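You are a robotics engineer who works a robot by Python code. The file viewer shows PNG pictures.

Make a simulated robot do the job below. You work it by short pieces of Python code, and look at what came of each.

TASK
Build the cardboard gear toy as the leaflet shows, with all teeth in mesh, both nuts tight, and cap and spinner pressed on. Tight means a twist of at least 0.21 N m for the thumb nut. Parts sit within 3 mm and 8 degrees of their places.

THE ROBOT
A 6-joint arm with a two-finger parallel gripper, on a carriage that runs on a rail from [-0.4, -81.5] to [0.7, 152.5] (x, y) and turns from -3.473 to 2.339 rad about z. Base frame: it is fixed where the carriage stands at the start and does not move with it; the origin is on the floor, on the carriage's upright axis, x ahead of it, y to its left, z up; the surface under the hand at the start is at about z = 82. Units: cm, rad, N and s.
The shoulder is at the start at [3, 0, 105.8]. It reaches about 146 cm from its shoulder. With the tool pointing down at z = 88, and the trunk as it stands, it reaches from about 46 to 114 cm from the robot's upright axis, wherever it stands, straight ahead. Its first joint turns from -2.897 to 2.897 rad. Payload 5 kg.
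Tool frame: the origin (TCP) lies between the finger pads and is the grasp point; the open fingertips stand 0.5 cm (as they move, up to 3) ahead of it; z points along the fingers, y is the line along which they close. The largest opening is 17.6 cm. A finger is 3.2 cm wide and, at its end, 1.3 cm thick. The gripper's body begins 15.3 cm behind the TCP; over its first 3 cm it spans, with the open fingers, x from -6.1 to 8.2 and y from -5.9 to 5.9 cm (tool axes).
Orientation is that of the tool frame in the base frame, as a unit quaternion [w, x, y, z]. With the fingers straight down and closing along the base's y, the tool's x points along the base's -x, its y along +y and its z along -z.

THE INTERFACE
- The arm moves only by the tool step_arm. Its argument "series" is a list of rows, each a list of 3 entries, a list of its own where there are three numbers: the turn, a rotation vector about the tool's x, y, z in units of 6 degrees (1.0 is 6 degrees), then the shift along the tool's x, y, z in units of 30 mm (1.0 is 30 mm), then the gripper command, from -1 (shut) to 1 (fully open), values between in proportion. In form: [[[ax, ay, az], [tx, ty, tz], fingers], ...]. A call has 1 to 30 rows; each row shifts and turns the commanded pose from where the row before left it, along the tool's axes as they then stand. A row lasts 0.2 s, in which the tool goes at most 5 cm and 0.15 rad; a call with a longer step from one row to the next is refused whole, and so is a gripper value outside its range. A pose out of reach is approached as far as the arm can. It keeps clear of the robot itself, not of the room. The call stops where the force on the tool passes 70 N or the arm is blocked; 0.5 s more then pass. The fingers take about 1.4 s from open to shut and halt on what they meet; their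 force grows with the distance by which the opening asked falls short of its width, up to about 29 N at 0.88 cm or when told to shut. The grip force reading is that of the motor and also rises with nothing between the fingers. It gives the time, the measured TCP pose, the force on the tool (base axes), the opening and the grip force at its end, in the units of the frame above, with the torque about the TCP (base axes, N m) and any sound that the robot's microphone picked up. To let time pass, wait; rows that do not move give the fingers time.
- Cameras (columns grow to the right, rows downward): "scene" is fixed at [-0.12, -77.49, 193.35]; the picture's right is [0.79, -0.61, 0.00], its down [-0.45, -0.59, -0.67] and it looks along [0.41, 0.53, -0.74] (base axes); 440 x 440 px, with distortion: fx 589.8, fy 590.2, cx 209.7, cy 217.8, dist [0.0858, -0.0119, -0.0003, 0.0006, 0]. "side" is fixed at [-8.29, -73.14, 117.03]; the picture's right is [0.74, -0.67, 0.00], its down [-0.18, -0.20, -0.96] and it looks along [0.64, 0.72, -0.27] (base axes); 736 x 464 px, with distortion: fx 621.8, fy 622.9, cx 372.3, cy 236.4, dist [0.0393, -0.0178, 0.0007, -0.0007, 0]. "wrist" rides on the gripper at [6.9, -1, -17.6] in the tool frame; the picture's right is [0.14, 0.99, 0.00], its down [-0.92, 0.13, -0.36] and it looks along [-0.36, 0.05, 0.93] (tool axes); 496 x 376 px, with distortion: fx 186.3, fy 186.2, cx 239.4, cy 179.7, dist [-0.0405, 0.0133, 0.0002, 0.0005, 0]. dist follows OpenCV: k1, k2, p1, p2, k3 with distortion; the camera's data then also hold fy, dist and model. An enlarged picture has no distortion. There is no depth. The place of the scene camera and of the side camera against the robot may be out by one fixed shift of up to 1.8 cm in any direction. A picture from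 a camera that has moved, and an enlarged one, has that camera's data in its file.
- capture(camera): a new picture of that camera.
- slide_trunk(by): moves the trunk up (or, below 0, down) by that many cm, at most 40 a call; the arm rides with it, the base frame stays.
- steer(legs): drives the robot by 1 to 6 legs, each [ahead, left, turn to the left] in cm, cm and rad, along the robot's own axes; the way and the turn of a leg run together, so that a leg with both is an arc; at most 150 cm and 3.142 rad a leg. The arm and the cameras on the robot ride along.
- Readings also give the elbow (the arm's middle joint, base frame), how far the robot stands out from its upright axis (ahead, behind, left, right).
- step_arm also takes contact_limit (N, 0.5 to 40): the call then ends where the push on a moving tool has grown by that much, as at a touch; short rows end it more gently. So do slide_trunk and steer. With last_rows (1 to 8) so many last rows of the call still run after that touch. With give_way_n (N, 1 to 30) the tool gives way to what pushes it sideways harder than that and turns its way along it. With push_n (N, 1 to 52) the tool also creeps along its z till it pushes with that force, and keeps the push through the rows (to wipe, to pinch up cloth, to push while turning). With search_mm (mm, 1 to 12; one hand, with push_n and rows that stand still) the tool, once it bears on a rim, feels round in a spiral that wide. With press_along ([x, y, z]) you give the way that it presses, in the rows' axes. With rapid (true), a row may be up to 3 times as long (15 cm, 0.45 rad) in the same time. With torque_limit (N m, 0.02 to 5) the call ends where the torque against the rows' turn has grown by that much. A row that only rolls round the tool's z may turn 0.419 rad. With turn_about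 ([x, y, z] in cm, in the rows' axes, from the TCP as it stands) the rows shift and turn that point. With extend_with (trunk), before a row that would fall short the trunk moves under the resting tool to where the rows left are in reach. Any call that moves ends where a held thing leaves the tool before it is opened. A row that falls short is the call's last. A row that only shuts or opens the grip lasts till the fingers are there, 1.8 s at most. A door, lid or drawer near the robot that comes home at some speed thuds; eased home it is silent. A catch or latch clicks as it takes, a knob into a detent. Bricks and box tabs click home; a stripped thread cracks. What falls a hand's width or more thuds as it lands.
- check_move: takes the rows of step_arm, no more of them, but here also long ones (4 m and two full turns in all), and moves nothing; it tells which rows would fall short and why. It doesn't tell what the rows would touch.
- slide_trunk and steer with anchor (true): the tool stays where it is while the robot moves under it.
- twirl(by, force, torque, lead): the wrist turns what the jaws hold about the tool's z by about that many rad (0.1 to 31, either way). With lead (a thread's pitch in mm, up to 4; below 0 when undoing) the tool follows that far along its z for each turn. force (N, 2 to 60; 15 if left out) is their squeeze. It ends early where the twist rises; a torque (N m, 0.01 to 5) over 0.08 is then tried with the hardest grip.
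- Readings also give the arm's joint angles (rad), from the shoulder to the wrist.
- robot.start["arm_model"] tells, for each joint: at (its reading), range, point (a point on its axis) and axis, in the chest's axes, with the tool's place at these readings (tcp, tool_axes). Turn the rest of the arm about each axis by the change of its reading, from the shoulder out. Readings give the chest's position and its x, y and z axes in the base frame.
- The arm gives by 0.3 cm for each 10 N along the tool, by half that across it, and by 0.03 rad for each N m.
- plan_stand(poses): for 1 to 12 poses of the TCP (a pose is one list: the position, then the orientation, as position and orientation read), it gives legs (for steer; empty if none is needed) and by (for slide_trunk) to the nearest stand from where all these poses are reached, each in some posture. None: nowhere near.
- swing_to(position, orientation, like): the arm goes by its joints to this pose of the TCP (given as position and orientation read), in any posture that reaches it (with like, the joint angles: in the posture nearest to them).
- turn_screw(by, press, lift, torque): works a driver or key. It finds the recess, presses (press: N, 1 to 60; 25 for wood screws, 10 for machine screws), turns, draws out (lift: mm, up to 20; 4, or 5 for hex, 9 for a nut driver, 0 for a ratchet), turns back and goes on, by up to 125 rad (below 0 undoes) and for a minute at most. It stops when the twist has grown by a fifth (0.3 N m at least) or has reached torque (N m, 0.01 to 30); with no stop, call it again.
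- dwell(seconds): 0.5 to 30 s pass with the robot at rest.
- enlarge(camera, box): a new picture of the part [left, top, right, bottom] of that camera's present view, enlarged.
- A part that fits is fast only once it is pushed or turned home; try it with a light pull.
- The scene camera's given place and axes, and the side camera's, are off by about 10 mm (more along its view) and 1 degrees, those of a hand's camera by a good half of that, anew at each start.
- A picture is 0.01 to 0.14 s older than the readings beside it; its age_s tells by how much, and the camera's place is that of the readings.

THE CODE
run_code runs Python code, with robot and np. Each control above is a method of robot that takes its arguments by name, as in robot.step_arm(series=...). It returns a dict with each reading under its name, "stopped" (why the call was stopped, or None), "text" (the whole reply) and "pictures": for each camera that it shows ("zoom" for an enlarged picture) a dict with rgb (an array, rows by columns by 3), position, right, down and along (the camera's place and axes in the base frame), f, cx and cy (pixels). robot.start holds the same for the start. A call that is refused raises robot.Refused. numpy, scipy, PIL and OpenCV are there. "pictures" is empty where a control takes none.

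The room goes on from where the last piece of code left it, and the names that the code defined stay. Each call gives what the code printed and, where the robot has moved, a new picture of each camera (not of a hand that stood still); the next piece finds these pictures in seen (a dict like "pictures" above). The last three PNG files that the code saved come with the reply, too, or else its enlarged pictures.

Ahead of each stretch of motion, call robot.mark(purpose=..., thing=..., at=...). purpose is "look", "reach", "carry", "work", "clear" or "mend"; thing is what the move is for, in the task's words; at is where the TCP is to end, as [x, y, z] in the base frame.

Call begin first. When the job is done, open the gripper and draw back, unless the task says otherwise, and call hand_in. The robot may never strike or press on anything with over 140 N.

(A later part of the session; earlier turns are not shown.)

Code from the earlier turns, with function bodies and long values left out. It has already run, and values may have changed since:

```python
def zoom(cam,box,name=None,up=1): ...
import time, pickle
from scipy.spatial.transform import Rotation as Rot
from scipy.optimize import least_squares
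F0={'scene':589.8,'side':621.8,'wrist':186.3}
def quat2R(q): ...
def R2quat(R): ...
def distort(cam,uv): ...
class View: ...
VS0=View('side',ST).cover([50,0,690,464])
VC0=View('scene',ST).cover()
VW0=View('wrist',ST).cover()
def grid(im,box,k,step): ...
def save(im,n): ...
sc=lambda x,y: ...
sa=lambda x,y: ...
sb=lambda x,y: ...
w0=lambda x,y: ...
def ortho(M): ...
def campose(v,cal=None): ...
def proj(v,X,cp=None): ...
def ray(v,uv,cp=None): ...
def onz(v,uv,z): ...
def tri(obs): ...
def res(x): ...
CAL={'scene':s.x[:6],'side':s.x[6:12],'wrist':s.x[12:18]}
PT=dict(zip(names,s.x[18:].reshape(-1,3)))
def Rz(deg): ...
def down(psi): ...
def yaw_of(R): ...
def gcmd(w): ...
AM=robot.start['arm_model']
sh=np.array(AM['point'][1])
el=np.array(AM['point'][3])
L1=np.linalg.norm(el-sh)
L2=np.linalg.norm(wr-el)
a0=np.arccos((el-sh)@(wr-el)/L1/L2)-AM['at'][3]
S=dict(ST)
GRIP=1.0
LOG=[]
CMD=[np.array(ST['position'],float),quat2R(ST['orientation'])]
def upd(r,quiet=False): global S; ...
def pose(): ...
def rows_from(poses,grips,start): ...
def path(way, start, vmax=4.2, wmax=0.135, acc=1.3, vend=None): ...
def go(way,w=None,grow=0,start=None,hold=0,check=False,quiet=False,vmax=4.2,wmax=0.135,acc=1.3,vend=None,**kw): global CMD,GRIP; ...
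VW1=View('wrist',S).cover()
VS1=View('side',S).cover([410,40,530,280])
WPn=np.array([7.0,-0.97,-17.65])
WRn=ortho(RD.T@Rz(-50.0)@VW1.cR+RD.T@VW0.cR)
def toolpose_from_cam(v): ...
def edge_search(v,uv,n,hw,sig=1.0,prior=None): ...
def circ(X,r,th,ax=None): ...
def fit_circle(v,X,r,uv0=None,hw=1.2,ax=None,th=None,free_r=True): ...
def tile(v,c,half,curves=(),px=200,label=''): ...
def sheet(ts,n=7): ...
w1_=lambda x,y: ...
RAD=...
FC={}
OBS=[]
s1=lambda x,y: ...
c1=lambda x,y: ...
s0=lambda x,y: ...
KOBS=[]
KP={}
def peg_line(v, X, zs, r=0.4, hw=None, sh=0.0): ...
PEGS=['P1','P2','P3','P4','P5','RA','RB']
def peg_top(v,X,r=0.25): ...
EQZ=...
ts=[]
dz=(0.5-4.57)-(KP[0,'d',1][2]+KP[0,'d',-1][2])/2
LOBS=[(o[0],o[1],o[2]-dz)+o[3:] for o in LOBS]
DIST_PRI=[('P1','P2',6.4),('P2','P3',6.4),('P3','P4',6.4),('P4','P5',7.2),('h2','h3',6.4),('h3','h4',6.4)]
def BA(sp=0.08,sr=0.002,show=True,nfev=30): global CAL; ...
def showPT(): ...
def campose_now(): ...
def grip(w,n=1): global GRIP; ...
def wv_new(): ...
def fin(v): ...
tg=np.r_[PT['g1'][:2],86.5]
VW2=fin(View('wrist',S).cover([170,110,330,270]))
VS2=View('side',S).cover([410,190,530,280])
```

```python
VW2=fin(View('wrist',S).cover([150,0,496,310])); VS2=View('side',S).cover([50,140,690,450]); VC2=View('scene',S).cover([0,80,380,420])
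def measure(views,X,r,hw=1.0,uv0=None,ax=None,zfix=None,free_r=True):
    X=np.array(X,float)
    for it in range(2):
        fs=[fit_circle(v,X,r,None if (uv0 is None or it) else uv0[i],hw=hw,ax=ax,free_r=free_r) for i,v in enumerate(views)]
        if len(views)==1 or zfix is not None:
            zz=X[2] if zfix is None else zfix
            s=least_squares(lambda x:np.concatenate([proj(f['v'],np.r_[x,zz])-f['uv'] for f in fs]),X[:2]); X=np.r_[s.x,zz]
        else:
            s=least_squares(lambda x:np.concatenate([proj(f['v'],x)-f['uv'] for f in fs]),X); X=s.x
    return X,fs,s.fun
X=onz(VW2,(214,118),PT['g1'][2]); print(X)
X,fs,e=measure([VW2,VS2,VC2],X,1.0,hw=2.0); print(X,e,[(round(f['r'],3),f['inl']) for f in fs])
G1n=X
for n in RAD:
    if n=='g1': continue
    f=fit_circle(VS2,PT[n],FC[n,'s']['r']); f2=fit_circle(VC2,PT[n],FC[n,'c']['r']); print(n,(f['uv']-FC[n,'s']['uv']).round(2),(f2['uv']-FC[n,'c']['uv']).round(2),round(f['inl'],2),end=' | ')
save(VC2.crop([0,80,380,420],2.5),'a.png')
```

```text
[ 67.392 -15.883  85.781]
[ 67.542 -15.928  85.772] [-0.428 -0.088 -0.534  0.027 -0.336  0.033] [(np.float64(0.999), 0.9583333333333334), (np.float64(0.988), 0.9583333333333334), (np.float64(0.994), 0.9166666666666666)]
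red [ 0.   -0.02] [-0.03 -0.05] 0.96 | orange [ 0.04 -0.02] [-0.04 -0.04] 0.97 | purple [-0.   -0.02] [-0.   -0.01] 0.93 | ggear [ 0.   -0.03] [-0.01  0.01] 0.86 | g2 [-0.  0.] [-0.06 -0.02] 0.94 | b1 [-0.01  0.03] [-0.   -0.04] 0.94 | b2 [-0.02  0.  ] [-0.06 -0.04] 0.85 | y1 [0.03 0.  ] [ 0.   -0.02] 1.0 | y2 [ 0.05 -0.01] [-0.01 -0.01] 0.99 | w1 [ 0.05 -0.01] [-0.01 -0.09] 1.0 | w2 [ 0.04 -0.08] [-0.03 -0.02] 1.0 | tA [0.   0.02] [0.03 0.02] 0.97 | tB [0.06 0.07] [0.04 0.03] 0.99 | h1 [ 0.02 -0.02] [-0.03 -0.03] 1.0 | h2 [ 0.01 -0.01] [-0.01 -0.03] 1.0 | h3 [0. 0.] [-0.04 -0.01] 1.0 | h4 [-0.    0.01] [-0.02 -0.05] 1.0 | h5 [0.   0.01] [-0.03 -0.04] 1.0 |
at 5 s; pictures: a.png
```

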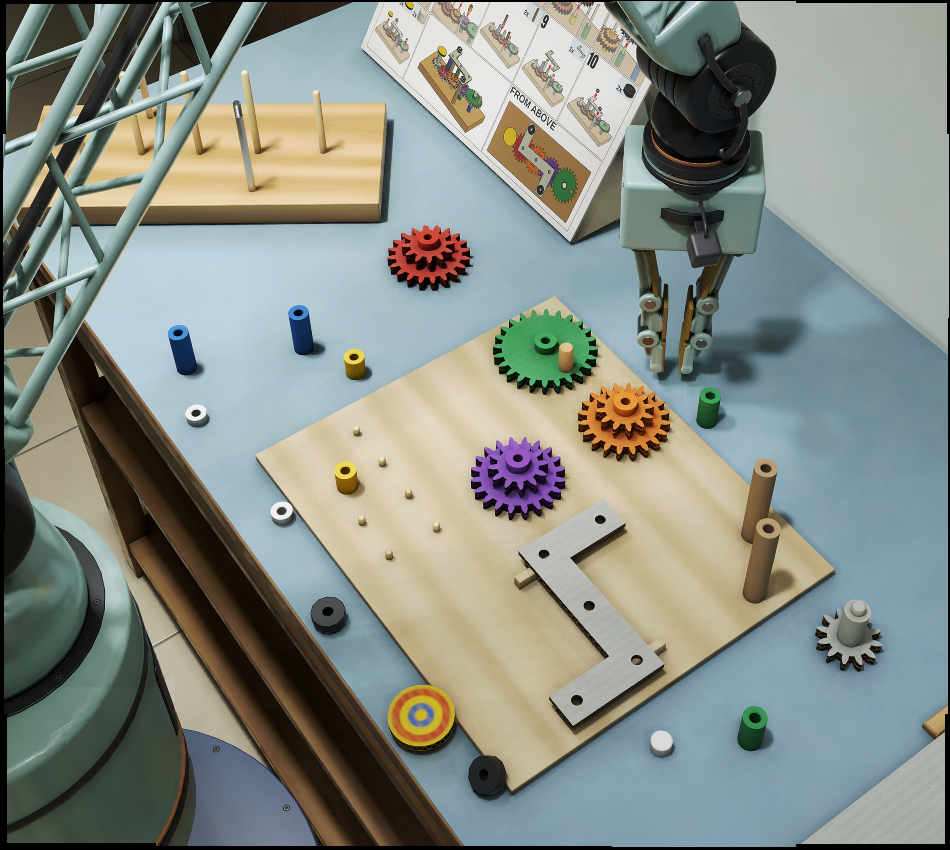

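```python
RAD.update(ggear=1.1,**{n:1.0 for n in ['g1','g2','b1','b2','y1','y2','w1','w2']},**{n:0.48 for n in['h1','h2','h3','h4','h5']})
STATIC=set(RAD)-{'g1'}
PEGZ={n:(86.5,PT[n][2]-(0.6 if n[0]=='P' else 2.0)) for n in PEGS}   # bare stretch of each peg
def inview(v,uv):
    uv=np.atleast_2d(uv); return (v.sample(uv[:,0],uv[:,1]).sum(-1)>0).all()
def infront(v,X):
    p,R=campose(v); return (X-p)@R[:,2]>3
def features(v,hw=1.5,use=None):
    ob=[];lo=[]
    for n in STATIC:
        if use and n not in use: continue
        if not infront(v,PT[n]) or not inview(v,proj(v,circ(PT[n],RAD[n]*1.1,np.arange(8)*np.pi/4))): continue
        f=fit_circle(v,PT[n],RAD[n],hw=hw)
        if f['inl']>0.75 and abs(f['r']/RAD[n]-1)<0.035: ob.append((v,n,f['uv'],0.04))
    for n in PEGS:
        if use and n not in use: continue
        if PEGZ[n] is None or not infront(v,PT[n]): continue
        zs=np.array([z for z in np.linspace(*PEGZ[n],12) if inview(v,proj(v,np.r_[PT[n][:2],z]+np.array([[.7,0,0],[-.7,0,0],[0,.7,0],[0,-.7,0]])))])
        if len(zs)<4: continue
        L,wd=peg_line(v,PT[n],zs)
        if len(L)>=4 and abs(wd)<0.06: lo+=[(v,n,z,uv,nn,0.12) for z,uv,nn in L]
    return ob,lo
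def locate(v,ob=None,lo=None,sp=0.1,sr=0.002,show=True,use=None):
    for it in range(2 if ob is None else 1):
        if it or ob is None: ob,lo=features(v,1.5 if it==0 else 0.8,use)
        def res(x):
            v.p=v.p0+x[:3]; v.R=Rot.from_rotvec(x[3:]).as_matrix()@v.R0; cp=campose(v)
            r=[(proj(v,PT[o[1]],cp)-o[2])/o[3] for o in ob]+[[((proj(v,np.r_[PT[o[1]][:2],o[2]],cp)-o[3])@o[4])/o[5]] for o in lo]
            r=np.concatenate(r) if len(r) else np.zeros(0)
            return np.r_[np.sign(r)*np.sqrt(8*(np.sqrt(1+r*r/4)-1)),x[:3]/sp,x[3:]/sr]
        s=least_squares(res,np.zeros(6),x_scale=[1,1,1,.02,.02,.02]); r=res(s.x)
    v.ob,v.lo=ob,lo
    if show: print('located',v.p.round(3),'yaw %.2f'%yaw_of(v.R),'zax',(v.R[:,2]*1000).round(1)[:2],'d',s.x[:3].round(2),(s.x[3:]*1000).round(1),'n',[o[1] for o in ob],sorted({o[1] for o in lo}),len(lo),'rms %.2f'%np.sqrt((r[:-6]**2).mean()) if len(r)>6 else '')
    return v
locate(VW2); print(VW1.p,yaw_of(VW1.R),VW1.R[:,2]*1000,'cmd',tg)
G1n,fs,e=measure([VW2,VS2,VC2],G1n,1.0,hw=1.0); print(G1n,e)
PT['g1n']=G1n; print(VW2.R.T@(G1n-VW2.p))
# knuckles at this opening
def knuckles(w,others,tag,y,zd):
    for lev,dy,dz_ in(('d',0,0),('m',0.125,-5.0)):
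        for sg in(1,-1):
            K=np.array([1.8,sg*(y+dy),zd+dz_]); X=w.p+w.R@K; obs=[]
            for v in [w]+others:
                f=fit_circle(v,X,0.55,hw=1.0 if v.cam!='wrist' else 2,ax=w.R[:,0])
                if f['inl']>0.45 and abs(f['r']-0.555)<0.03: obs.append((v,w,(tag,lev,sg),f['uv'],0.08 if v.cam!='wrist' else 0.25))
            if len(obs)>=2:
                X=tri([(o[0],o[3]) for o in obs]); KP[tag,lev,sg]=w.R.T@(X-w.p); KOBS.extend(obs); print(tag,lev,sg,KP[tag,lev,sg],len(obs))
knuckles(VW2,[VS2,VC2],2,2.54,-1.75)
```

```text
located [68.786 -9.128 86.563] yaw 49.90 zax [ 0.9 -1.5] d [ 0.11 -0.09 -0.03] [-1.9 -1.  -2.3] n ['red', 'purple', 'ggear', 'orange'] [] 0 rms 0.69
[68.722 -8.979 93.533] 49.93991060314908 [   0.173    1.209 -999.999] cmd [68.789 -9.047 86.5  ]
[ 67.606 -15.989  85.782] [ 0.04   0.017  0.041 -0.022  0.046  0.043]
[ 6.007 -3.515  0.791]
2 d 1 [ 1.795  2.531 -1.721] 3
2 d -1 [ 1.784 -2.523 -1.704] 3
2 m 1 [ 1.79   2.653 -6.717] 3
2 m -1 [ 1.777 -2.652 -6.694] 3
at 5 s; pictures: none, as the robot has not moved
```

```python
tg=np.r_[G1n[:2],86.8]
robot.mark(purpose='mend',thing='green spacer',at=list(tg))
p=VW2.p
go([(p+[-0.15,-0.8,3.0],50),(tg+[0.05,0.4,3.0],50),(tg,50)],w=3.6,start=(p,down(50)))
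VW3=fin(View('wrist',S).cover([170,20,430,250])); locate(VW3); print(tg)
X,fs,e=measure([VW3],G1n,1.0,hw=1.5); print(X,fs[0]['r'],fs[0]['inl'],VW3.R.T@(X-VW3.p))
if np.linalg.norm(X-G1n)<0.2 and fs[0]['inl']>0.6:
    grip(1.5)
```

```text
t 6.9 p [67.71, -16.08, 86.7] yaw 50.16 zax [-0.003  0.001 -1.   ] F [-0.9, -0.3, -0.3] T [-0.02, 0.06, -0.01] open 3.56 ff 0.0 stop None
  > joints allow a turn about the tool's z of: [4.014, -1.92]
  rows 7 err [ 0.104 -0.091 -0.1  ] [0.001 0.003 0.003]
located [ 67.627 -15.968  86.621] yaw 49.99 zax [-1.7 -0.2] d [-0.05  0.   -0.12] [-0.3  0.1 -1.7] n ['orange', 'h1'] [] 0 rms 0.11
[ 67.606 -15.989  86.8  ]
[ 67.591 -15.987  85.782] 0.9929916465723491 0.9861111111111112 [0.037 0.015 0.84 ]
t 7.6 p [67.68, -16.08, 86.73] yaw 50.16 zax [-0.003  0.001 -1.   ] F [0.0, -0.6, -0.4] T [-0.01, 0.0, 0.03] open 2.0 ff 12.2 stop None
  > mean force: [0.01, 0.31, -0.06]
  > joints allow a turn about the tool's z of: [4.014, -1.92]
at 8 s; pictures: scene, wrist, side, 364_zoom.png, 365_zoom.png, 366_zoom.png
```

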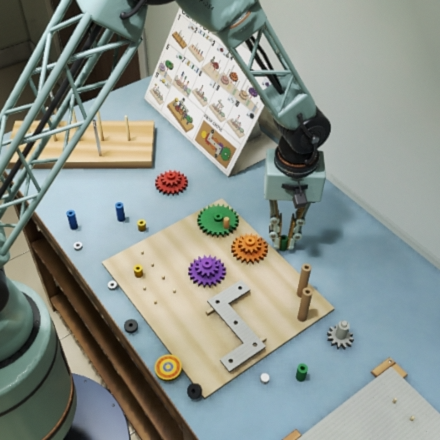

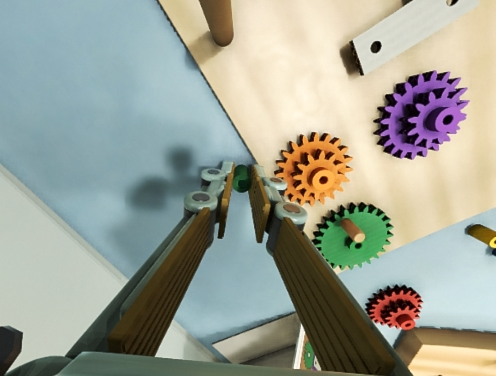

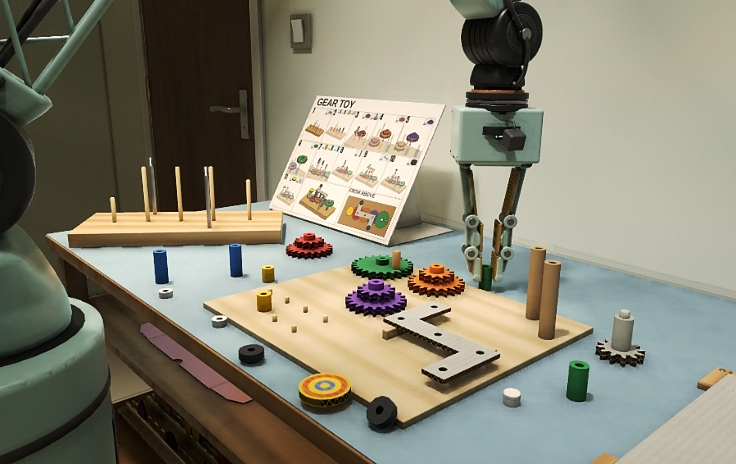

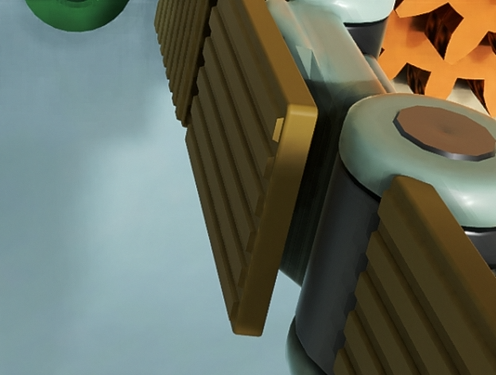

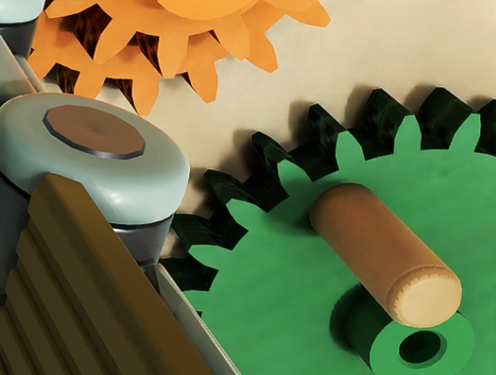

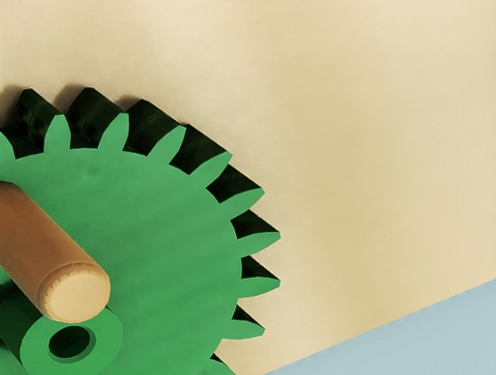

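```python
for n,z in dict(P1=89.97,P2=95.97,P3=95.97,P4=95.97,P5=93.27,RA=96.97,RB=96.97).items(): PT[n][2]=z
ZB=84.97
PSI=54.5
p=VW3.p; tg=np.r_[PT['P4'][:2],95.97+4.64+1.5]
robot.mark(purpose='carry',thing='green spacer',at=[tg[0],tg[1],ZB+4.64])
go([(p+[0,0.3,5],50),([62,3,101],51),([53,33,104.5],54),(tg,PSI)],start=(p,down(50)))
VW4=fin(View('wrist',S).cover([110,60,380,260])); VS4=View('side',S).cover([100,60,290,240]); VC4=View('scene',S).cover([20,0,170,175])
locate(VW4); print(tg)
save(np.hstack([VW4.crop([130,70,360,250],3)[:540],VS4.crop([160,90,270,225],4)[:540]]),'a.png')
```

```text
t 10.9 p [56.68, 19.94, 103.97] yaw 52.82 zax [ 0.003  0.004 -1.   ] F [0.3, 0.4, -0.1] T [0.04, -0.01, 0.01] open 2.0 ff 12.2 stop None
  > out of reach, approached as far as the arm can: row 14 (row 14: the arm would meet the robot's body; short by 4.0 cm and 0.0 rad)
  > joints allow a turn about the tool's z of: [3.491, 0.0]
  rows 20 err [  5.584 -20.56    1.86 ] [ 0.004 -0.003 -0.029]
located [ 56.783  20.041 104.075] yaw 52.72 zax [2.5 4.2] d [0.07 0.04 0.04] [ 0.4  1.1 -2.4] n ['red', 'b2'] ['P2', 'P3', 'P4', 'RB'] 41 rms 0.45
[ 51.096  40.5   102.11 ]
at 11 s; pictures: scene, wrist, side, a.png
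```

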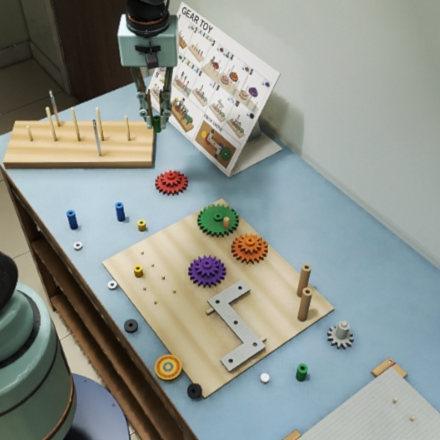

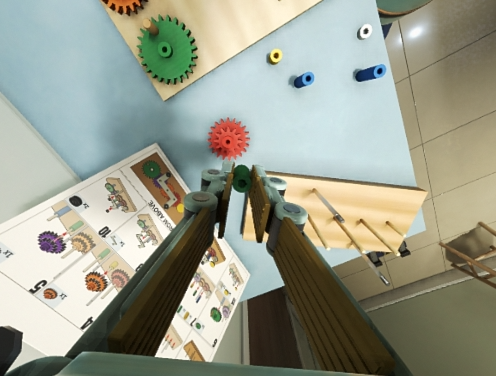

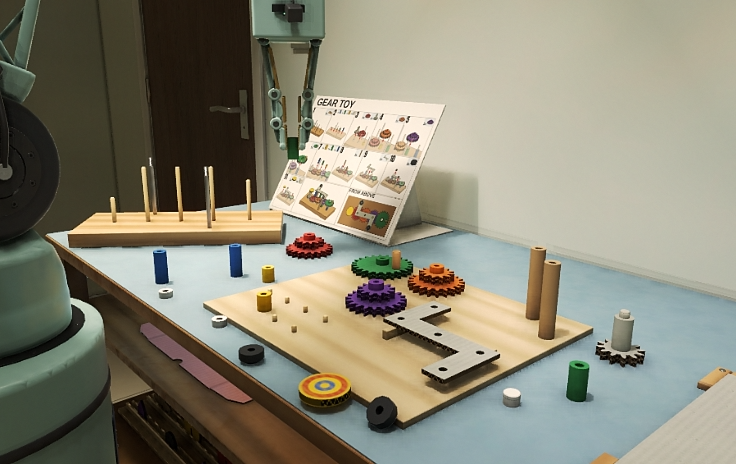

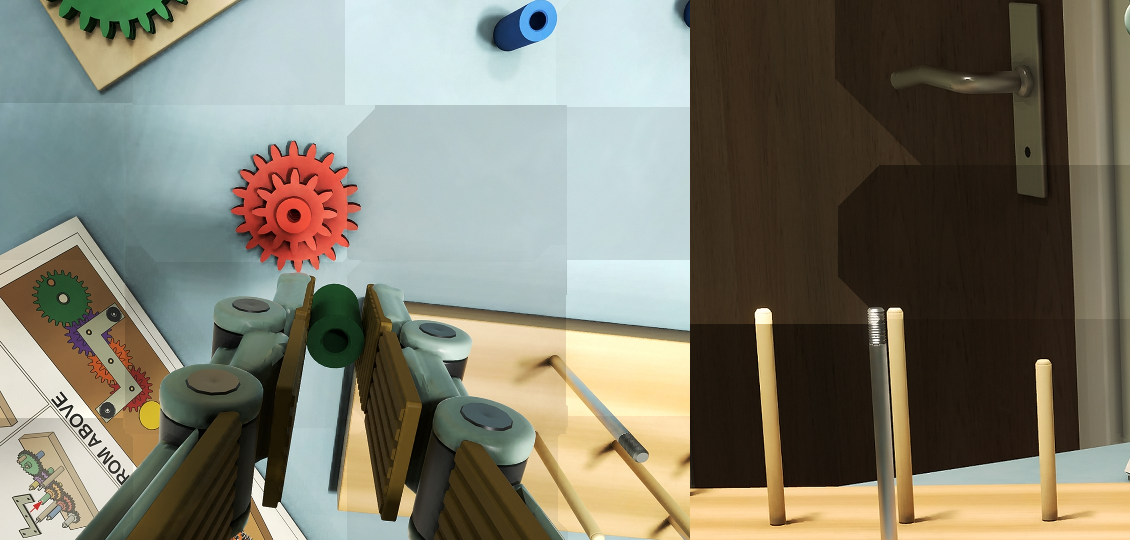

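```python
print(S['joint angles'],S['elbow'])
def chk(poses,start=None):
    st=start or pose()
    ps=[(np.array(p,float),down(R) if np.isscalar(R) else R) for p,R in poses]
    return robot.check_move(series=rows_from(ps,[GRIP]*len(ps),st))['text']
for psi in(54.5,45,35,20,0,-35.5,70,90,144.5):
    print(psi,chk([(tg,psi),(np.r_[tg[:2],89.6],psi)])[:260].replace('\n',' | '))
save(np.zeros((8,8,3),np.uint8),'a.png')
```

```text
[-0.354, 0.257, 0.0, 2.103, 0.003, 0.778, -0.571] [22.43, 7.19, 167.57]
54.5 would fall short: row 1, 2 (row 1: the arm would meet the robot's body; short by 21.4 cm and 0.017 rad; another posture of the arm reaches the last pose; with extend_with the robot looks for a place from which the rows are in reach)
45 would fall short: row 1, 2 (row 1: the arm would meet the robot's body; short by 21.4 cm and 0.14 rad; another posture of the arm reaches the last pose; with extend_with the robot looks for a place from which the rows are in reach)
35 would fall short: row 1, 2 (row 1: the arm would meet the robot's body; short by 21.4 cm and 0.314 rad; another posture of the arm reaches the last pose; with extend_with the robot looks for a place from which the rows are in reach)
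20 would fall short: row 1, 2 (row 1: the arm would meet the robot's body; short by 21.4 cm and 0.576 rad; another posture of the arm reaches the last pose; with extend_with the robot looks for a place from which the rows are in reach)
0 would fall short: row 1, 2 (row 1: the arm would meet the robot's body; short by 21.4 cm and 0.925 rad; another posture of the arm reaches the last pose; with extend_with the robot looks for a place from which the rows are in reach)
-35.5 would fall short: row 1, 2 (row 1: the arm would meet the robot's body; short by 21.4 cm and 1.536 rad; another posture of the arm reaches the last pose; with extend_with the robot looks for a place from which the rows are in reach)
70 would fall short: row 1, 2 (row 1: the arm would meet the robot's body; short by 21.4 cm and 0.297 rad; another posture of the arm reaches the last pose; with extend_with the robot looks for a place from which the rows are in reach)
90 would fall short: row 1, 2 (row 1: the arm would meet the robot's body; short by 21.4 cm and 0.646 rad; another posture of the arm reaches the last pose; with extend_with the robot looks for a place from which the rows are in reach)
144.5 would fall short: row 1, 2 (row 1: the arm would meet the robot's body; short by 21.4 cm and 1.588 rad; another posture of the arm reaches the last pose; with extend_with the robot looks for a place from which the rows are in reach)
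at 11 s; pictures: scene, wrist, side, a.png
```

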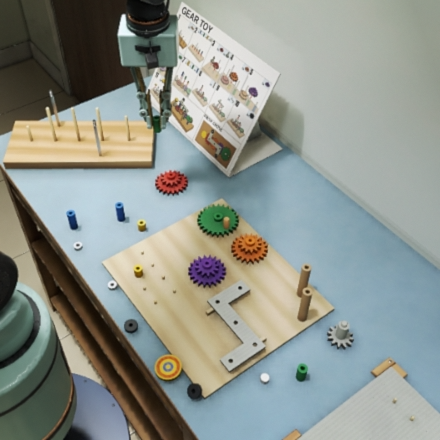

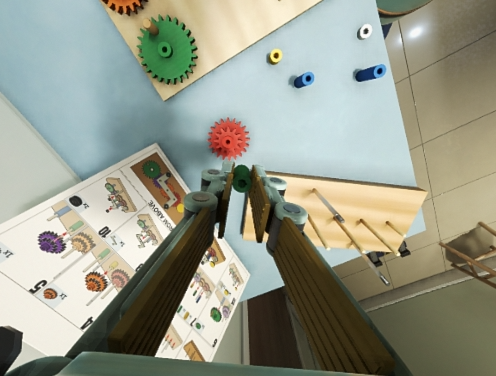

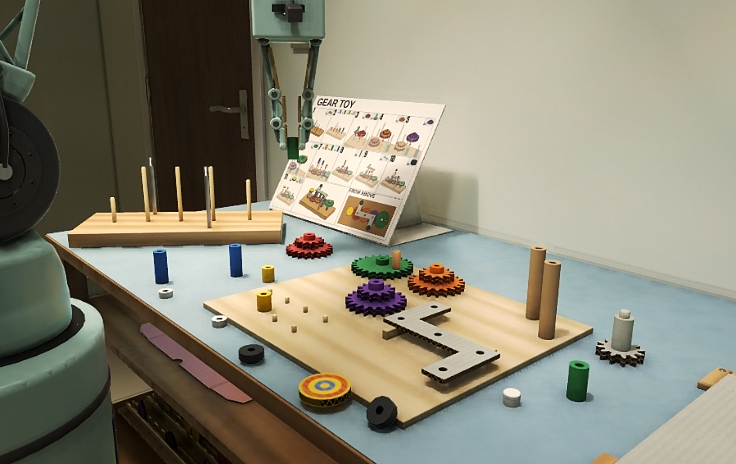

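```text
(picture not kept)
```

```python
p,R=pose()
def short(t): return t.replace('; with extend_with the robot looks for a place from which the rows are in reach','').replace('\n',' | ')[:200]
for d in([2,0,0],[-2,0,0],[0,2,0],[0,-2,0],[0,0,2],[0,0,-2],[5,2,0],[4,4,0],[0,3,-5]):
    print(d,short(chk([(p+d,R)])))
for a in(5,-5): print(a,short(chk([(p,Rz(a)@R)])))
for n in('P1','P4','P5'):
    print(n,robot.plan_stand(poses=[[*PT[n][:2],z,*R2quat(down(54.5))] for z in(88.5,102)])['text'].replace('\n',' '))
print(S['text'])
```

```text
[2, 0, 0] every row is in reach
[-2, 0, 0] would fall short: row 1 (row 1: the arm would meet the robot's body; short by 2.0 cm and 0.0 rad; the last pose is in reach with the trunk moved by 5.0 cm)
[0, 2, 0] would fall short: row 1 (row 1: the arm would meet the robot's body; short by 2.0 cm and 0.0 rad; the last pose is in reach with the trunk moved by 5.0 cm)
[0, -2, 0] every row is in reach
[0, 0, 2] would fall short: row 1 (row 1: the arm would meet the robot's body; short by 2.0 cm and 0.0 rad; the last pose is in reach with the trunk moved by 5.0 cm)
[0, 0, -2] every row is in reach
[5, 2, 0] every row is in reach
[4, 4, 0] every row is in reach
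[0, 3, -5] every row is in reach
5 every row is in reach
-5 every row is in reach
P1 legs: [] by: 20.0
P4 legs: [] by: 10.0
P5 legs: [] by: 0.0
t: 10.9
position: [56.68, 19.94, 103.97]
orientation: [0.002, -0.445, 0.896, 0.001]
force: [0.3, 0.4, -0.1]
wrist_torque: [0.04, -0.01, 0.01]
opening: 2.0
finger_force: 12.2
joint angles: [-0.354, 0.257, 0.0, 2.103, 0.003, 0.778, -0.571]
elbow: [22.43, 7.19, 167.57]
out of reach, approached as far as the arm can: row 14 (row 14: the arm would meet the robot's body; short by 4.0 cm and 0.0 rad)
joints allow a turn about the tool's z of: [3.491, 0.0]
trunk travel left (down, up): [-2.5, 32.5]
robot x, y, heading: [0.02, 0.32, 0.002]
stands out: [63.8, 24.7, 175.6, 104.5]
chest position: [0.0, 0.0, 105.74]
chest axes: [[1.0, -0.0001, 0.0], [0.0001, 1.0, 0.0001], [0.0, -0.0001, 1.0]]
at 11 s; pictures: scene, wrist, side
```

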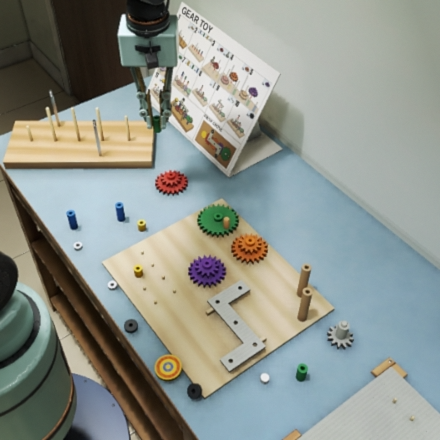

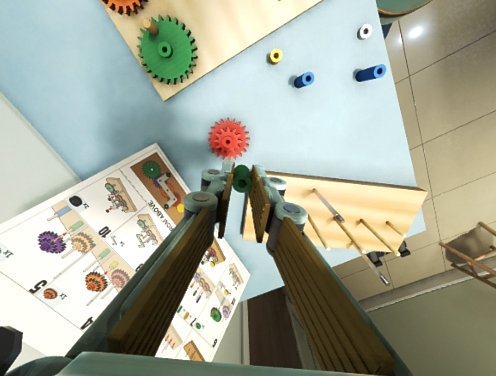

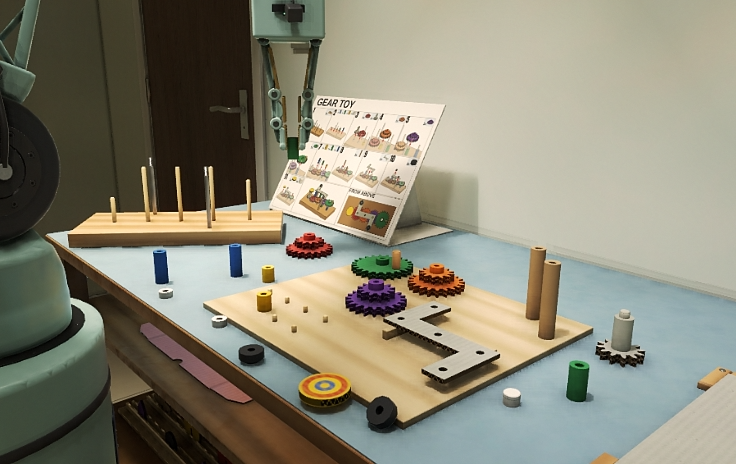

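```python
import re
def ik(X,c=0.0,trunk=0.0):
    dx,dy=X[0],X[1]-c; r=np.hypot(dx,dy)-3; h=X[2]+33.3-105.74-trunk; D=np.hypot(r,h)
    if D>L1+L2: return None
    e=np.arccos((D*D-L1**2-L2**2)/(2*L1*L2)); al=np.arctan2(L2*np.sin(e),L1+L2*np.cos(e))
    q2=np.arctan2(r,h)-al; off=np.arctan2(np.hypot(*(el-sh)[:2]),(el-sh)[2])-AM['at'][1]
    return np.array([-np.arctan2(dy,dx),q2-off,e-a0])
print(ik(pose()[0]))
for az in(-60,-30,0,20,40,55,75):
    out=[]
    for z in(80,86,92,98,104,110):
        u=np.array([np.cos(np.radians(az)),np.sin(np.radians(az)),0]); p,R=pose()
        ways=[(p+[20,5,0],52)]+[(np.r_[85*np.cos(a),85*np.sin(a),z],52) for a in np.linspace(0.33,np.radians(az),4)]+[(u*30+[0,0,z],52)]
        t=chk(ways); m=re.search(r'row (\d+): (.*?); short by ([\d.]+)',t)
        r=30+float(m.group(3)); q=ik(u*r+[0,0,z]); out.append('%d:%s r%.0f q2 %.2f q4 %.2f'%(z,'B' if 'body' in m.group(2) else m.group(2)[:8],r,q[1],q[2]))
    print(az,' | '.join(out))
```

```text
[-0.338  0.255  2.104]
-60 80:joint 3  r45 q2 0.51 q4 2.60 | 86:joint 3  r43 q2 0.37 q4 2.60 | 92:joint 3  r41 q2 0.21 q4 2.59 | 98:joint 3  r37 q2 0.05 q4 2.59 | 104:joint 3  r32 q2 -0.13 q4 2.59 | 110:B r37 q2 -0.14 q4 2.43
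Traceback (most recent call last):
  File "code26", line 16, in <module>
    r=30+float(m.group(3)); q=ik(u*r+[0,0,z]); out.append('%d:%s r%.0f q2 %.2f q4 %.2f'%(z,'B' if 'body' in m.group(2) else m.group(2)[:8],r,q[1],q[2]))
               ^^^^^^^
AttributeError: 'NoneType' object has no attribute 'group'
at 11 s; pictures: scene, wrist, side
```

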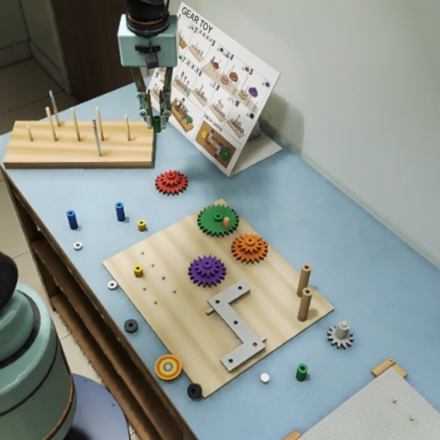

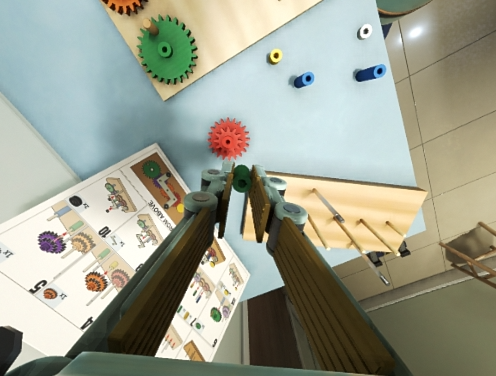

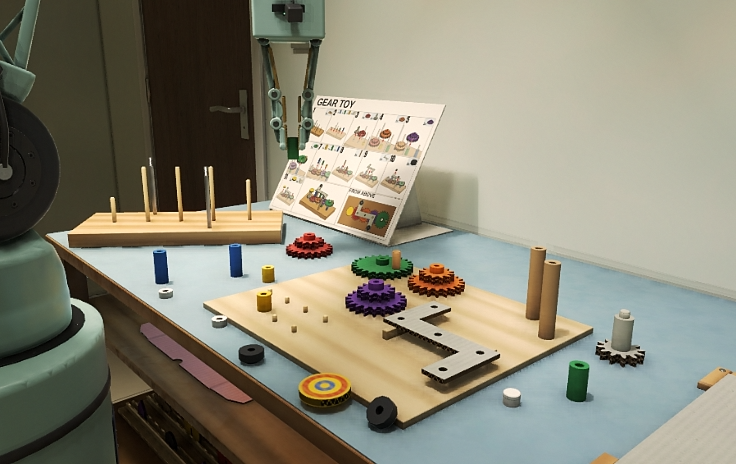

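```python
for az in(-30,-15,0,10,20,30,40,55,75,100):
    out=[]
    for z in(74,80,86,92,98,104):
        u=np.array([np.cos(np.radians(az)),np.sin(np.radians(az)),0]); p,R=pose()
        ways=[(p+[30,5,0],52)]+[(np.r_[95*np.cos(a),95*np.sin(a),z],52) for a in np.linspace(0.33,np.radians(az),5)]+[(u*30+[0,0,z],52)]
        t=chk(ways); m=re.search(r'row (\d+): (.*?); short by ([\d.]+)',t)
        if not m: out.append('%d: ok'%z); continue
        r=30+float(m.group(3)); q=ik(u*r+[0,0,z]); out.append('%d:%s%s r%.0f q2 %.2f q4 %.2f'%(z,'B' if 'body' in m.group(2) else 'J','' if m.group(1)=='7' else '!',r,*(q[1:] if q is not None else (0,0))))
    print(az,' | '.join(out))
```

```text
-30 74:J r46 q2 0.65 q4 2.57 | 80:J r46 q2 0.52 q4 2.57 | 86:J r45 q2 0.37 q4 2.57 | 92:J r42 q2 0.23 q4 2.57 | 98:J r38 q2 0.07 q4 2.57 | 104:J r33 q2 -0.11 q4 2.57
-15 74:J r47 q2 0.65 q4 2.57 | 80:J r46 q2 0.52 q4 2.56 | 86:J r45 q2 0.38 q4 2.56 | 92:J r42 q2 0.23 q4 2.56 | 98:J r39 q2 0.07 q4 2.56 | 104:J r34 q2 -0.11 q4 2.56
0 74:J r47 q2 0.65 q4 2.56 | 80:J r46 q2 0.52 q4 2.56 | 86:J r45 q2 0.38 q4 2.56 | 92:J r42 q2 0.23 q4 2.56 | 98:J r39 q2 0.07 q4 2.56 | 104:J r34 q2 -0.11 q4 2.56
10 74:J r47 q2 0.65 q4 2.56 | 80:J r46 q2 0.52 q4 2.57 | 86:J r45 q2 0.38 q4 2.57 | 92:J r42 q2 0.23 q4 2.56 | 98:J r39 q2 0.07 q4 2.56 | 104:J r34 q2 -0.11 q4 2.57
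20 74:J r47 q2 0.65 q4 2.57 | 80:J r46 q2 0.52 q4 2.57 | 86:J r45 q2 0.37 q4 2.57 | 92:B r46 q2 0.26 q4 2.50 | 98:B r55 q2 0.26 q4 2.27 | 104:B r60 q2 0.26 q4 2.10
30 74:J r47 q2 0.65 q4 2.57 | 80:J r46 q2 0.52 q4 2.57 | 86:J r44 q2 0.37 q4 2.57 | 92:B r52 q2 0.32 q4 2.38 | 98:B r60 q2 0.32 q4 2.17 | 104:B r65 q2 0.32 q4 2.00
40 74:J r46 q2 0.65 q4 2.58 | 80:J r46 q2 0.51 q4 2.58 | 86:J r44 q2 0.37 q4 2.57 | 92:B r57 q2 0.37 q4 2.28 | 98:B r64 q2 0.37 q4 2.08 | 104:B r69 q2 0.36 q4 1.93
55 74:J r46 q2 0.65 q4 2.59 | 80:B r49 q2 0.53 q4 2.52 | 86:B r62 q2 0.51 q4 2.20 | 92:B r70 q2 0.51 q4 1.99 | 98:B r76 q2 0.50 q4 1.83 | 104:B r79 q2 0.50 q4 1.68
75 74:J r45 q2 0.65 q4 2.61 | 80:B r66 q2 0.63 q4 2.14 | 86:B r75 q2 0.63 q4 1.91 | 92:B r80 q2 0.62 q4 1.75 | 98:B r85 q2 0.62 q4 1.60 | 104:B r88 q2 0.62 q4 1.46
100 74:B r71 q2 0.75 q4 2.04 | 80:B r80 q2 0.75 q4 1.82 | 86:B r86 q2 0.74 q4 1.65 | 92:B r89 q2 0.73 q4 1.51 | 98:B r92 q2 0.73 q4 1.37 | 104:B! r40 q2 -0.01 q4 2.46
at 11 s; pictures: scene, wrist, side
```

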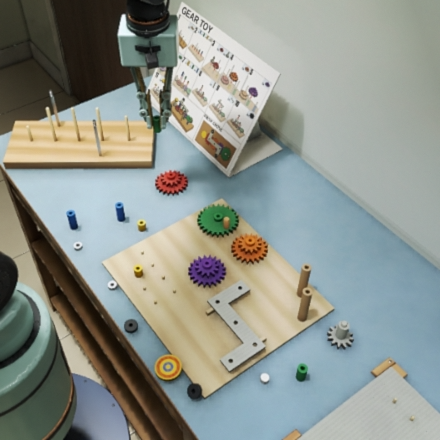

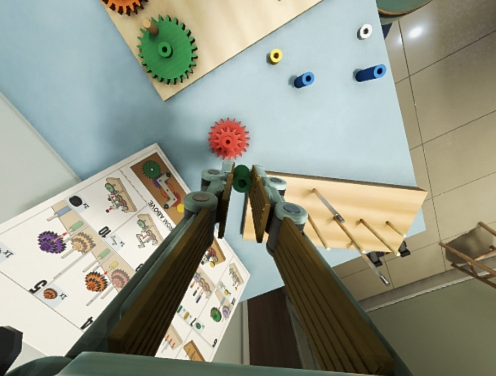

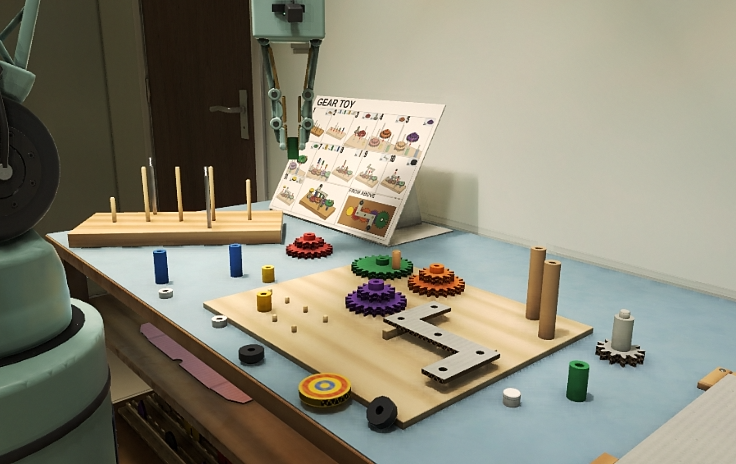

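```python
def go(way,w=None,grow=0,start=None,hold=0,quiet=False,vmax=4.2,wmax=0.135,acc=1.3,vend=None,dry=False,**kw):
    global GRIP,CMD
    st=start or pose()
    way=[(np.array(p,float),down(R) if np.isscalar(R) else R) for p,R in way]
    ps=path(way,st,vmax,wmax,acc,vend); ps+= [ps[-1]]*hold
    g=GRIP if w is None else gcmd(w)
    gs=[GRIP if i<grow else g for i in range(len(ps))]
    rows=rows_from(ps,gs,st)
    k=int(np.ceil(len(ps)/30)); sub=ps[::-1][::k][::-1]
    t=robot.check_move(series=rows_from(sub,[g]*len(sub),st))['text']
    if dry: print(len(rows),t); return ps
    if 'every row is in reach' not in t: raise RuntimeError(t)
    for i in range(0,len(rows),30):
        r=robot.step_arm(series=rows[i:i+30],**kw); GRIP=rows[i:i+30][-1][2]
        if r['stopped'] or i+30>=len(rows): break
        upd(r,True)
    upd(r,quiet); CMD=list(ps[-1])
    return r
def upd(r,quiet=False):
    global S
    S=r; LOG.append({k:v for k,v in r.items() if k!='pictures'})
    if not quiet:
        R=quat2R(r['orientation'])
        print('t',r['t'],'p',r['position'],'yaw %.1f'%yaw_of(R),'zax',(R[:2,2]*1000).round(0),'F',r['force'],'T',r['wrist_torque'],'open',r['opening'],'ff',r['finger_force'],'stop',r['stopped'])
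        known=('t:','position:','orientation:','force:','wrist_torque:','opening:','finger_force:','joint angles:','elbow:','trunk travel','robot x, y','stands out','chest ','joints allow')
        for l in r['text'].split('\n'):
            if l.strip() and not l.startswith(known): print('  >',l)
    return r
def avg_pose():
    p1,R1=pose(); p2,R2=campose_now(); return (p1+p2)/2,ortho(R1+R2)
robot.mark(purpose='carry',thing='green spacer',at=[tg[0],tg[1],ZB+4.64])
r=upd(robot.steer(legs=[[0,0,0.33]])); print(r['robot x, y, heading'],r['chest position'],r['chest axes'])
st=avg_pose(); print(st[0],yaw_of(st[1]))
go([(tg,66)],start=st)
VW5=fin(View('wrist',S).cover([110,60,380,260])); VS5=View('side',S).cover([100,60,290,240]); VC5=View('scene',S).cover([20,0,170,175])
locate(VW5); print(tg)
save(np.hstack([VW5.crop([130,70,360,250],3)[:540],VS5.crop([160,90,270,225],4)[:540]]),'a.png')
```

```text
t 12.5 p [46.84, 37.5, 104.04] yaw 72.0 zax [2. 4.] F [1.3, 0.2, -0.1] T [0.05, 0.03, -0.01] open 2.0 ff 12.9 stop None
[-0.25, 0.23, 0.337] [0.0, 0.01, 105.74] [[0.944, 0.3298, 0.0], [-0.3298, 0.944, 0.0], [0.0, 0.0, 1.0]]
[ 46.835  37.623 104.026] 72.07022158113008
t 13.8 p [51.17, 40.49, 102.13] yaw 66.3 zax [ 2. -3.] F [-0.1, 0.6, -0.3] T [-0.03, -0.01, -0.02] open 2.0 ff 12.4 stop None
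located [ 51.246  40.587 102.163] yaw 66.06 zax [ 3.3 -0.7] d [ 0.18 -0.06 -0.  ] [ 0.7 -1.9 -4.3] n [] ['P1', 'P2', 'P3', 'P4', 'RA', 'RB'] 63 rms 0.49
[ 51.096  40.5   102.11 ]
at 14 s; pictures: scene, wrist, side, a.png
```

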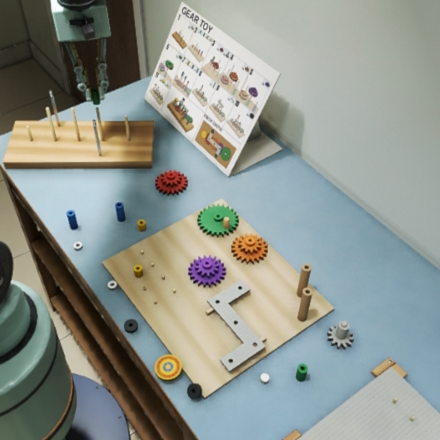

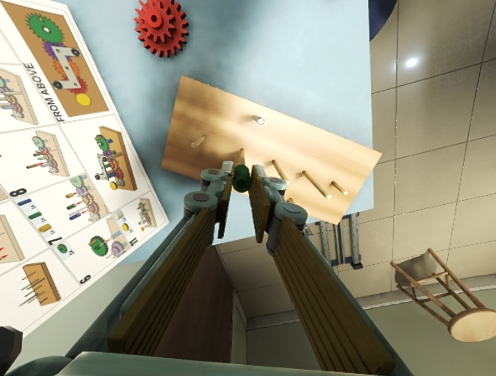

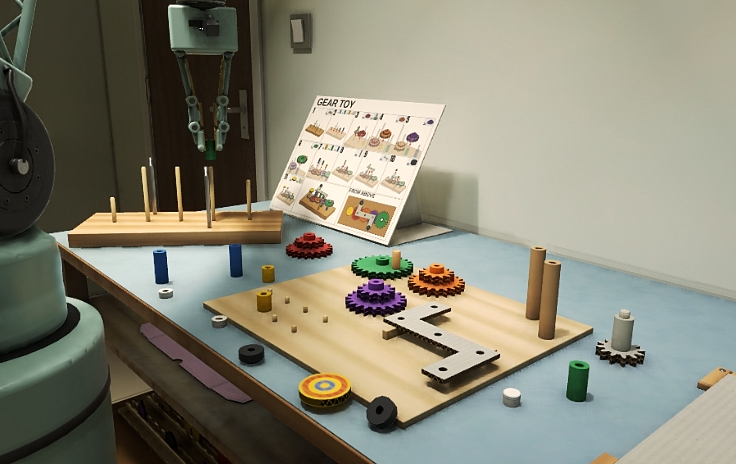

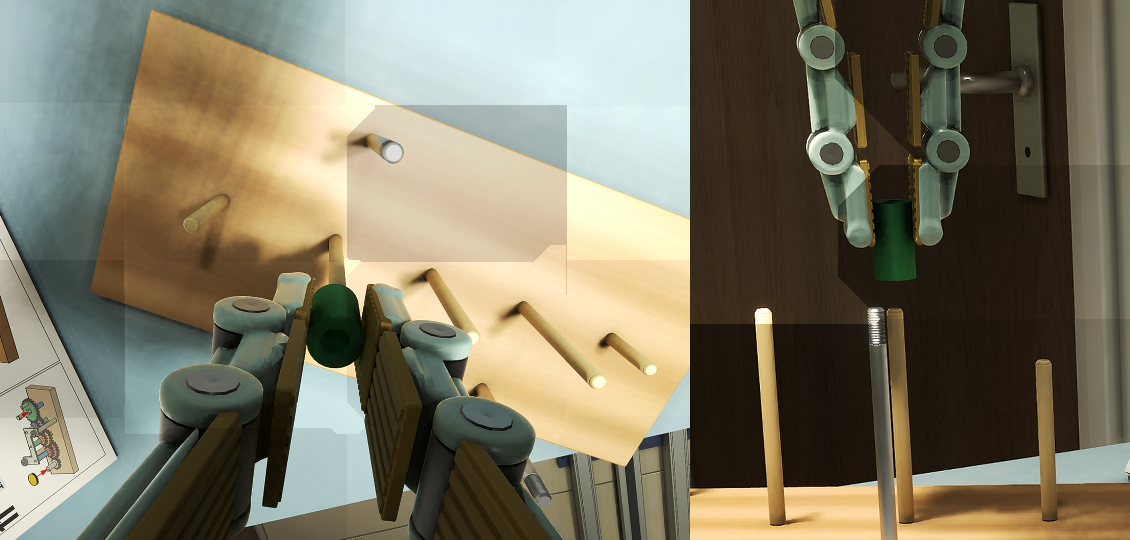

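```python
ts=[]
for n in ['P1','P2','P5','RB','RA']:
    for v in (VW5,VW0):
        if not inview(v,proj(v,PT[n])): continue
        for r0 in (0.28,):
            f=fit_circle(v,PT[n],r0,hw=0.8); print(n,round(f['r'],3),round(f['inl'],2),(f['uv']-proj(v,PT[n])).round(2))
            ts.append(tile(v,f['uv'],7,[f['curve']],180,n))
for n in ['P1','P3','P5','RB','RA']:
    ts.append(tile(VS0,proj(VS0,PT[n]-[0,0,.4]),5,[proj(VS0,circ(PT[n],0.28,np.arange(12)*np.pi/6))],180,n))
save(sheet(ts,6),'a.png')
knuckles(VW5,[VS5,VC5],5,2.8,-1.7)
```

```text
P1 0.315 0.94 [ 0.05 -0.05]
P2 0.311 0.93 [-0.02 -0.09]
P5 0.288 0.79 [-0.01  0.07]
P5 0.309 0.92 [-0.15 -0.04]
RB 0.304 1.0 [0.41 0.16]
RB 0.297 0.89 [ 0.21 -0.11]
RA 0.334 0.47 [0.05 0.08]
5 d 1 [ 1.742  2.721 -1.649] 2
5 d -1 [ 1.728 -2.775 -1.636] 2
5 m 1 [ 1.767  2.836 -6.659] 2
5 m -1 [ 1.818 -2.898 -6.66 ] 3
at 14 s; pictures: a.png
```

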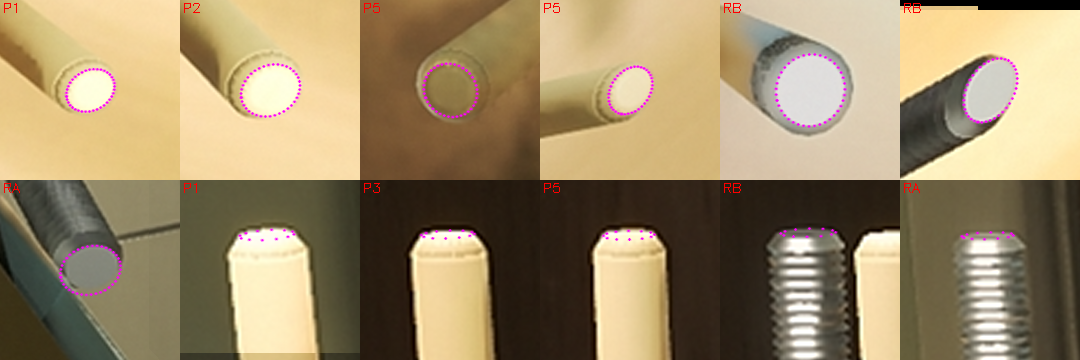

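```python
LOBS=[o for o in LOBS if not(o[0] is VS0 and o[1]=='RB')]
TOPS=set(PEGS)
def top_obs(v,hw=0.8,use=None):
    ob=[]
    for n in TOPS:
        if use and n not in use: continue
        if not infront(v,PT[n]) or not inview(v,proj(v,circ(PT[n],0.5,np.arange(8)*np.pi/4))): continue
        f=fit_circle(v,PT[n],0.3,hw=hw)
        if f['inl']>0.75 and abs(f['r']-0.303)<0.02: ob.append((v,n,f['uv'],0.06))
    return ob
for v in(VW0,VW4,VW5,VC0):
    ob=top_obs(v); print([o[1] for o in ob]); OBS+=ob
for v in(VW2,VW3,VW4,VW5): OBS+=v.ob; LOBS+=[o for o in v.lo]
for v in(VS2,VC2,VW2): OBS.append((v,'g1n',fit_circle(v,PT['g1n'],1.0,hw=0.8)['uv'],0.04))
for n in PEGS:
    if n=='RB' : continue
    f=fit_circle(VS0,PT[n],0.3,hw=0.5,th=np.radians(np.linspace(20,110,20)),free_r=False)
EQZ+=[['P2','P3','P4'],['RA','RB']]
DIST_PRI+=[('P2','RA',6.2),('P4','RB',6.2)]
t0=time.time(); BA(0.1,0.003); print(time.time()-t0)
print({n:PT[n].round(3).tolist() for n in PEGS})
for k in KP:
    if k[0]==5: print(k,KP[k])
Xs=VW5.p+VW5.R@np.array([0.037,0,0.84])
X,fs,e=measure([VW5,VS5,VC5],Xs,1.0); print('top',X,VW5.R.T@(X-VW5.p),e,[(round(f['r'],3),round(f['inl'],2)) for f in fs])
ts=[tile(f['v'],f['uv'],np.abs(f['curve']-f['uv']).max()*3,[f['curve']],300) for f in fs]
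for v in(VS5,VC5):
    L,wd=peg_line(v,Xs,np.linspace(Xs[2]-3.6,Xs[2]-2.4,5),r=1.0,hw=1.0); print(v.cam,wd,[round(float((uv-proj(v,np.r_[PT['P4'][:2],z]))@nn)*np.linalg.norm(campose(v)[0]-Xs)/F0[v.cam],3) for z,uv,nn in L],L[0][2] if L else '')
save(sheet(ts),'a.png'); print(X-PT['P4'],VW5.p,VW5.R[:,2])
```

```text
['RB', 'P4', 'P3', 'P5']
['RB', 'P4', 'P3']
['RB', 'P1', 'P3', 'P2']
[]
scene 30 84 4 med 0.016 0.01 0.012 []
side 29 72 4 med 0.009 0.015 0.014 []
wrist 16 48 4 med 0.011 0.019 0.064 []
wrist 8 0 4 med 0.01 0.0 0.04 []
wrist 5 41 0 med 0.016 0.019 0.0 []
wrist 4 63 1 med 0.027 0.016 0.187 []
wrist 5 0 4 med 0.008 0.0 0.042 []
wrist 2 0 0 med 0.001 0.0 0.0 []
side 1 0 4 med 0.006 0.0 0.012 []
scene 1 0 4 med 0.027 0.0 0.028 []
{'scene': [0.6178, 0.4179, -1.1921, -0.0049, -0.0095, -0.014], 'side': [0.6619, 0.3494, -1.3568, 0.006, 0.001, -0.0111], 'wrist': [0.2616, -0.2355, 0.6129, 0.0065, -0.0009, -0.0017]} 44.9 3
[[ 0.045  0.004  0.086  0.784 -0.512  0.531]
 [-0.105 -0.008 -0.028  1.547 -1.04  -1.021]
 [-0.023  0.076  0.048 -0.137  0.495 -0.933]
 [ 0.067 -0.03   0.022  0.699 -0.57  -1.623]
 [ 0.083 -0.06  -0.025 -1.044 -0.555 -0.826]
 [-0.069  0.016 -0.084  0.206 -0.919 -0.702]]
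0.5321197509765625
{'P1': [35.288, 51.567, 90.02], 'P2': [40.499, 47.862, 95.971], 'P3': [45.712, 44.148, 95.967], 'P4': [50.926, 40.435, 95.965], 'P5': [56.781, 36.254, 93.277], 'RA': [44.093, 52.915, 97.004], 'RB': [47.33, 35.384, 97.004]}
(5, 'd', 1) [ 1.88   2.744 -1.659]
(5, 'd', -1) [ 1.88  -2.752 -1.656]
(5, 'm', 1) [ 1.881  2.866 -6.662]
(5, 'm', -1) [ 1.886 -2.881 -6.655]
top [ 51.101  40.57  101.262] [0.055 0.015 0.923] [ 0.057  0.026  0.148 -0.018 -0.043  0.052] [(np.float64(0.997), 0.79), (np.float64(0.857), 0.56), (np.float64(0.999), 0.86)]
side -0.0022292867118216732 [np.float64(0.131), np.float64(0.141), np.float64(0.134), np.float64(0.154), np.float64(0.158)] [ 0.998 -0.057]
scene -0.025621314101317582 [np.float64(0.13), np.float64(0.125), np.float64(0.112), np.float64(0.106)] [ 0.985 -0.17 ]
[0.175 0.135 5.297] [ 51.135  40.615 102.185] [ 0.002 -0.001 -1.   ]
at 14 s; pictures: a.png
```

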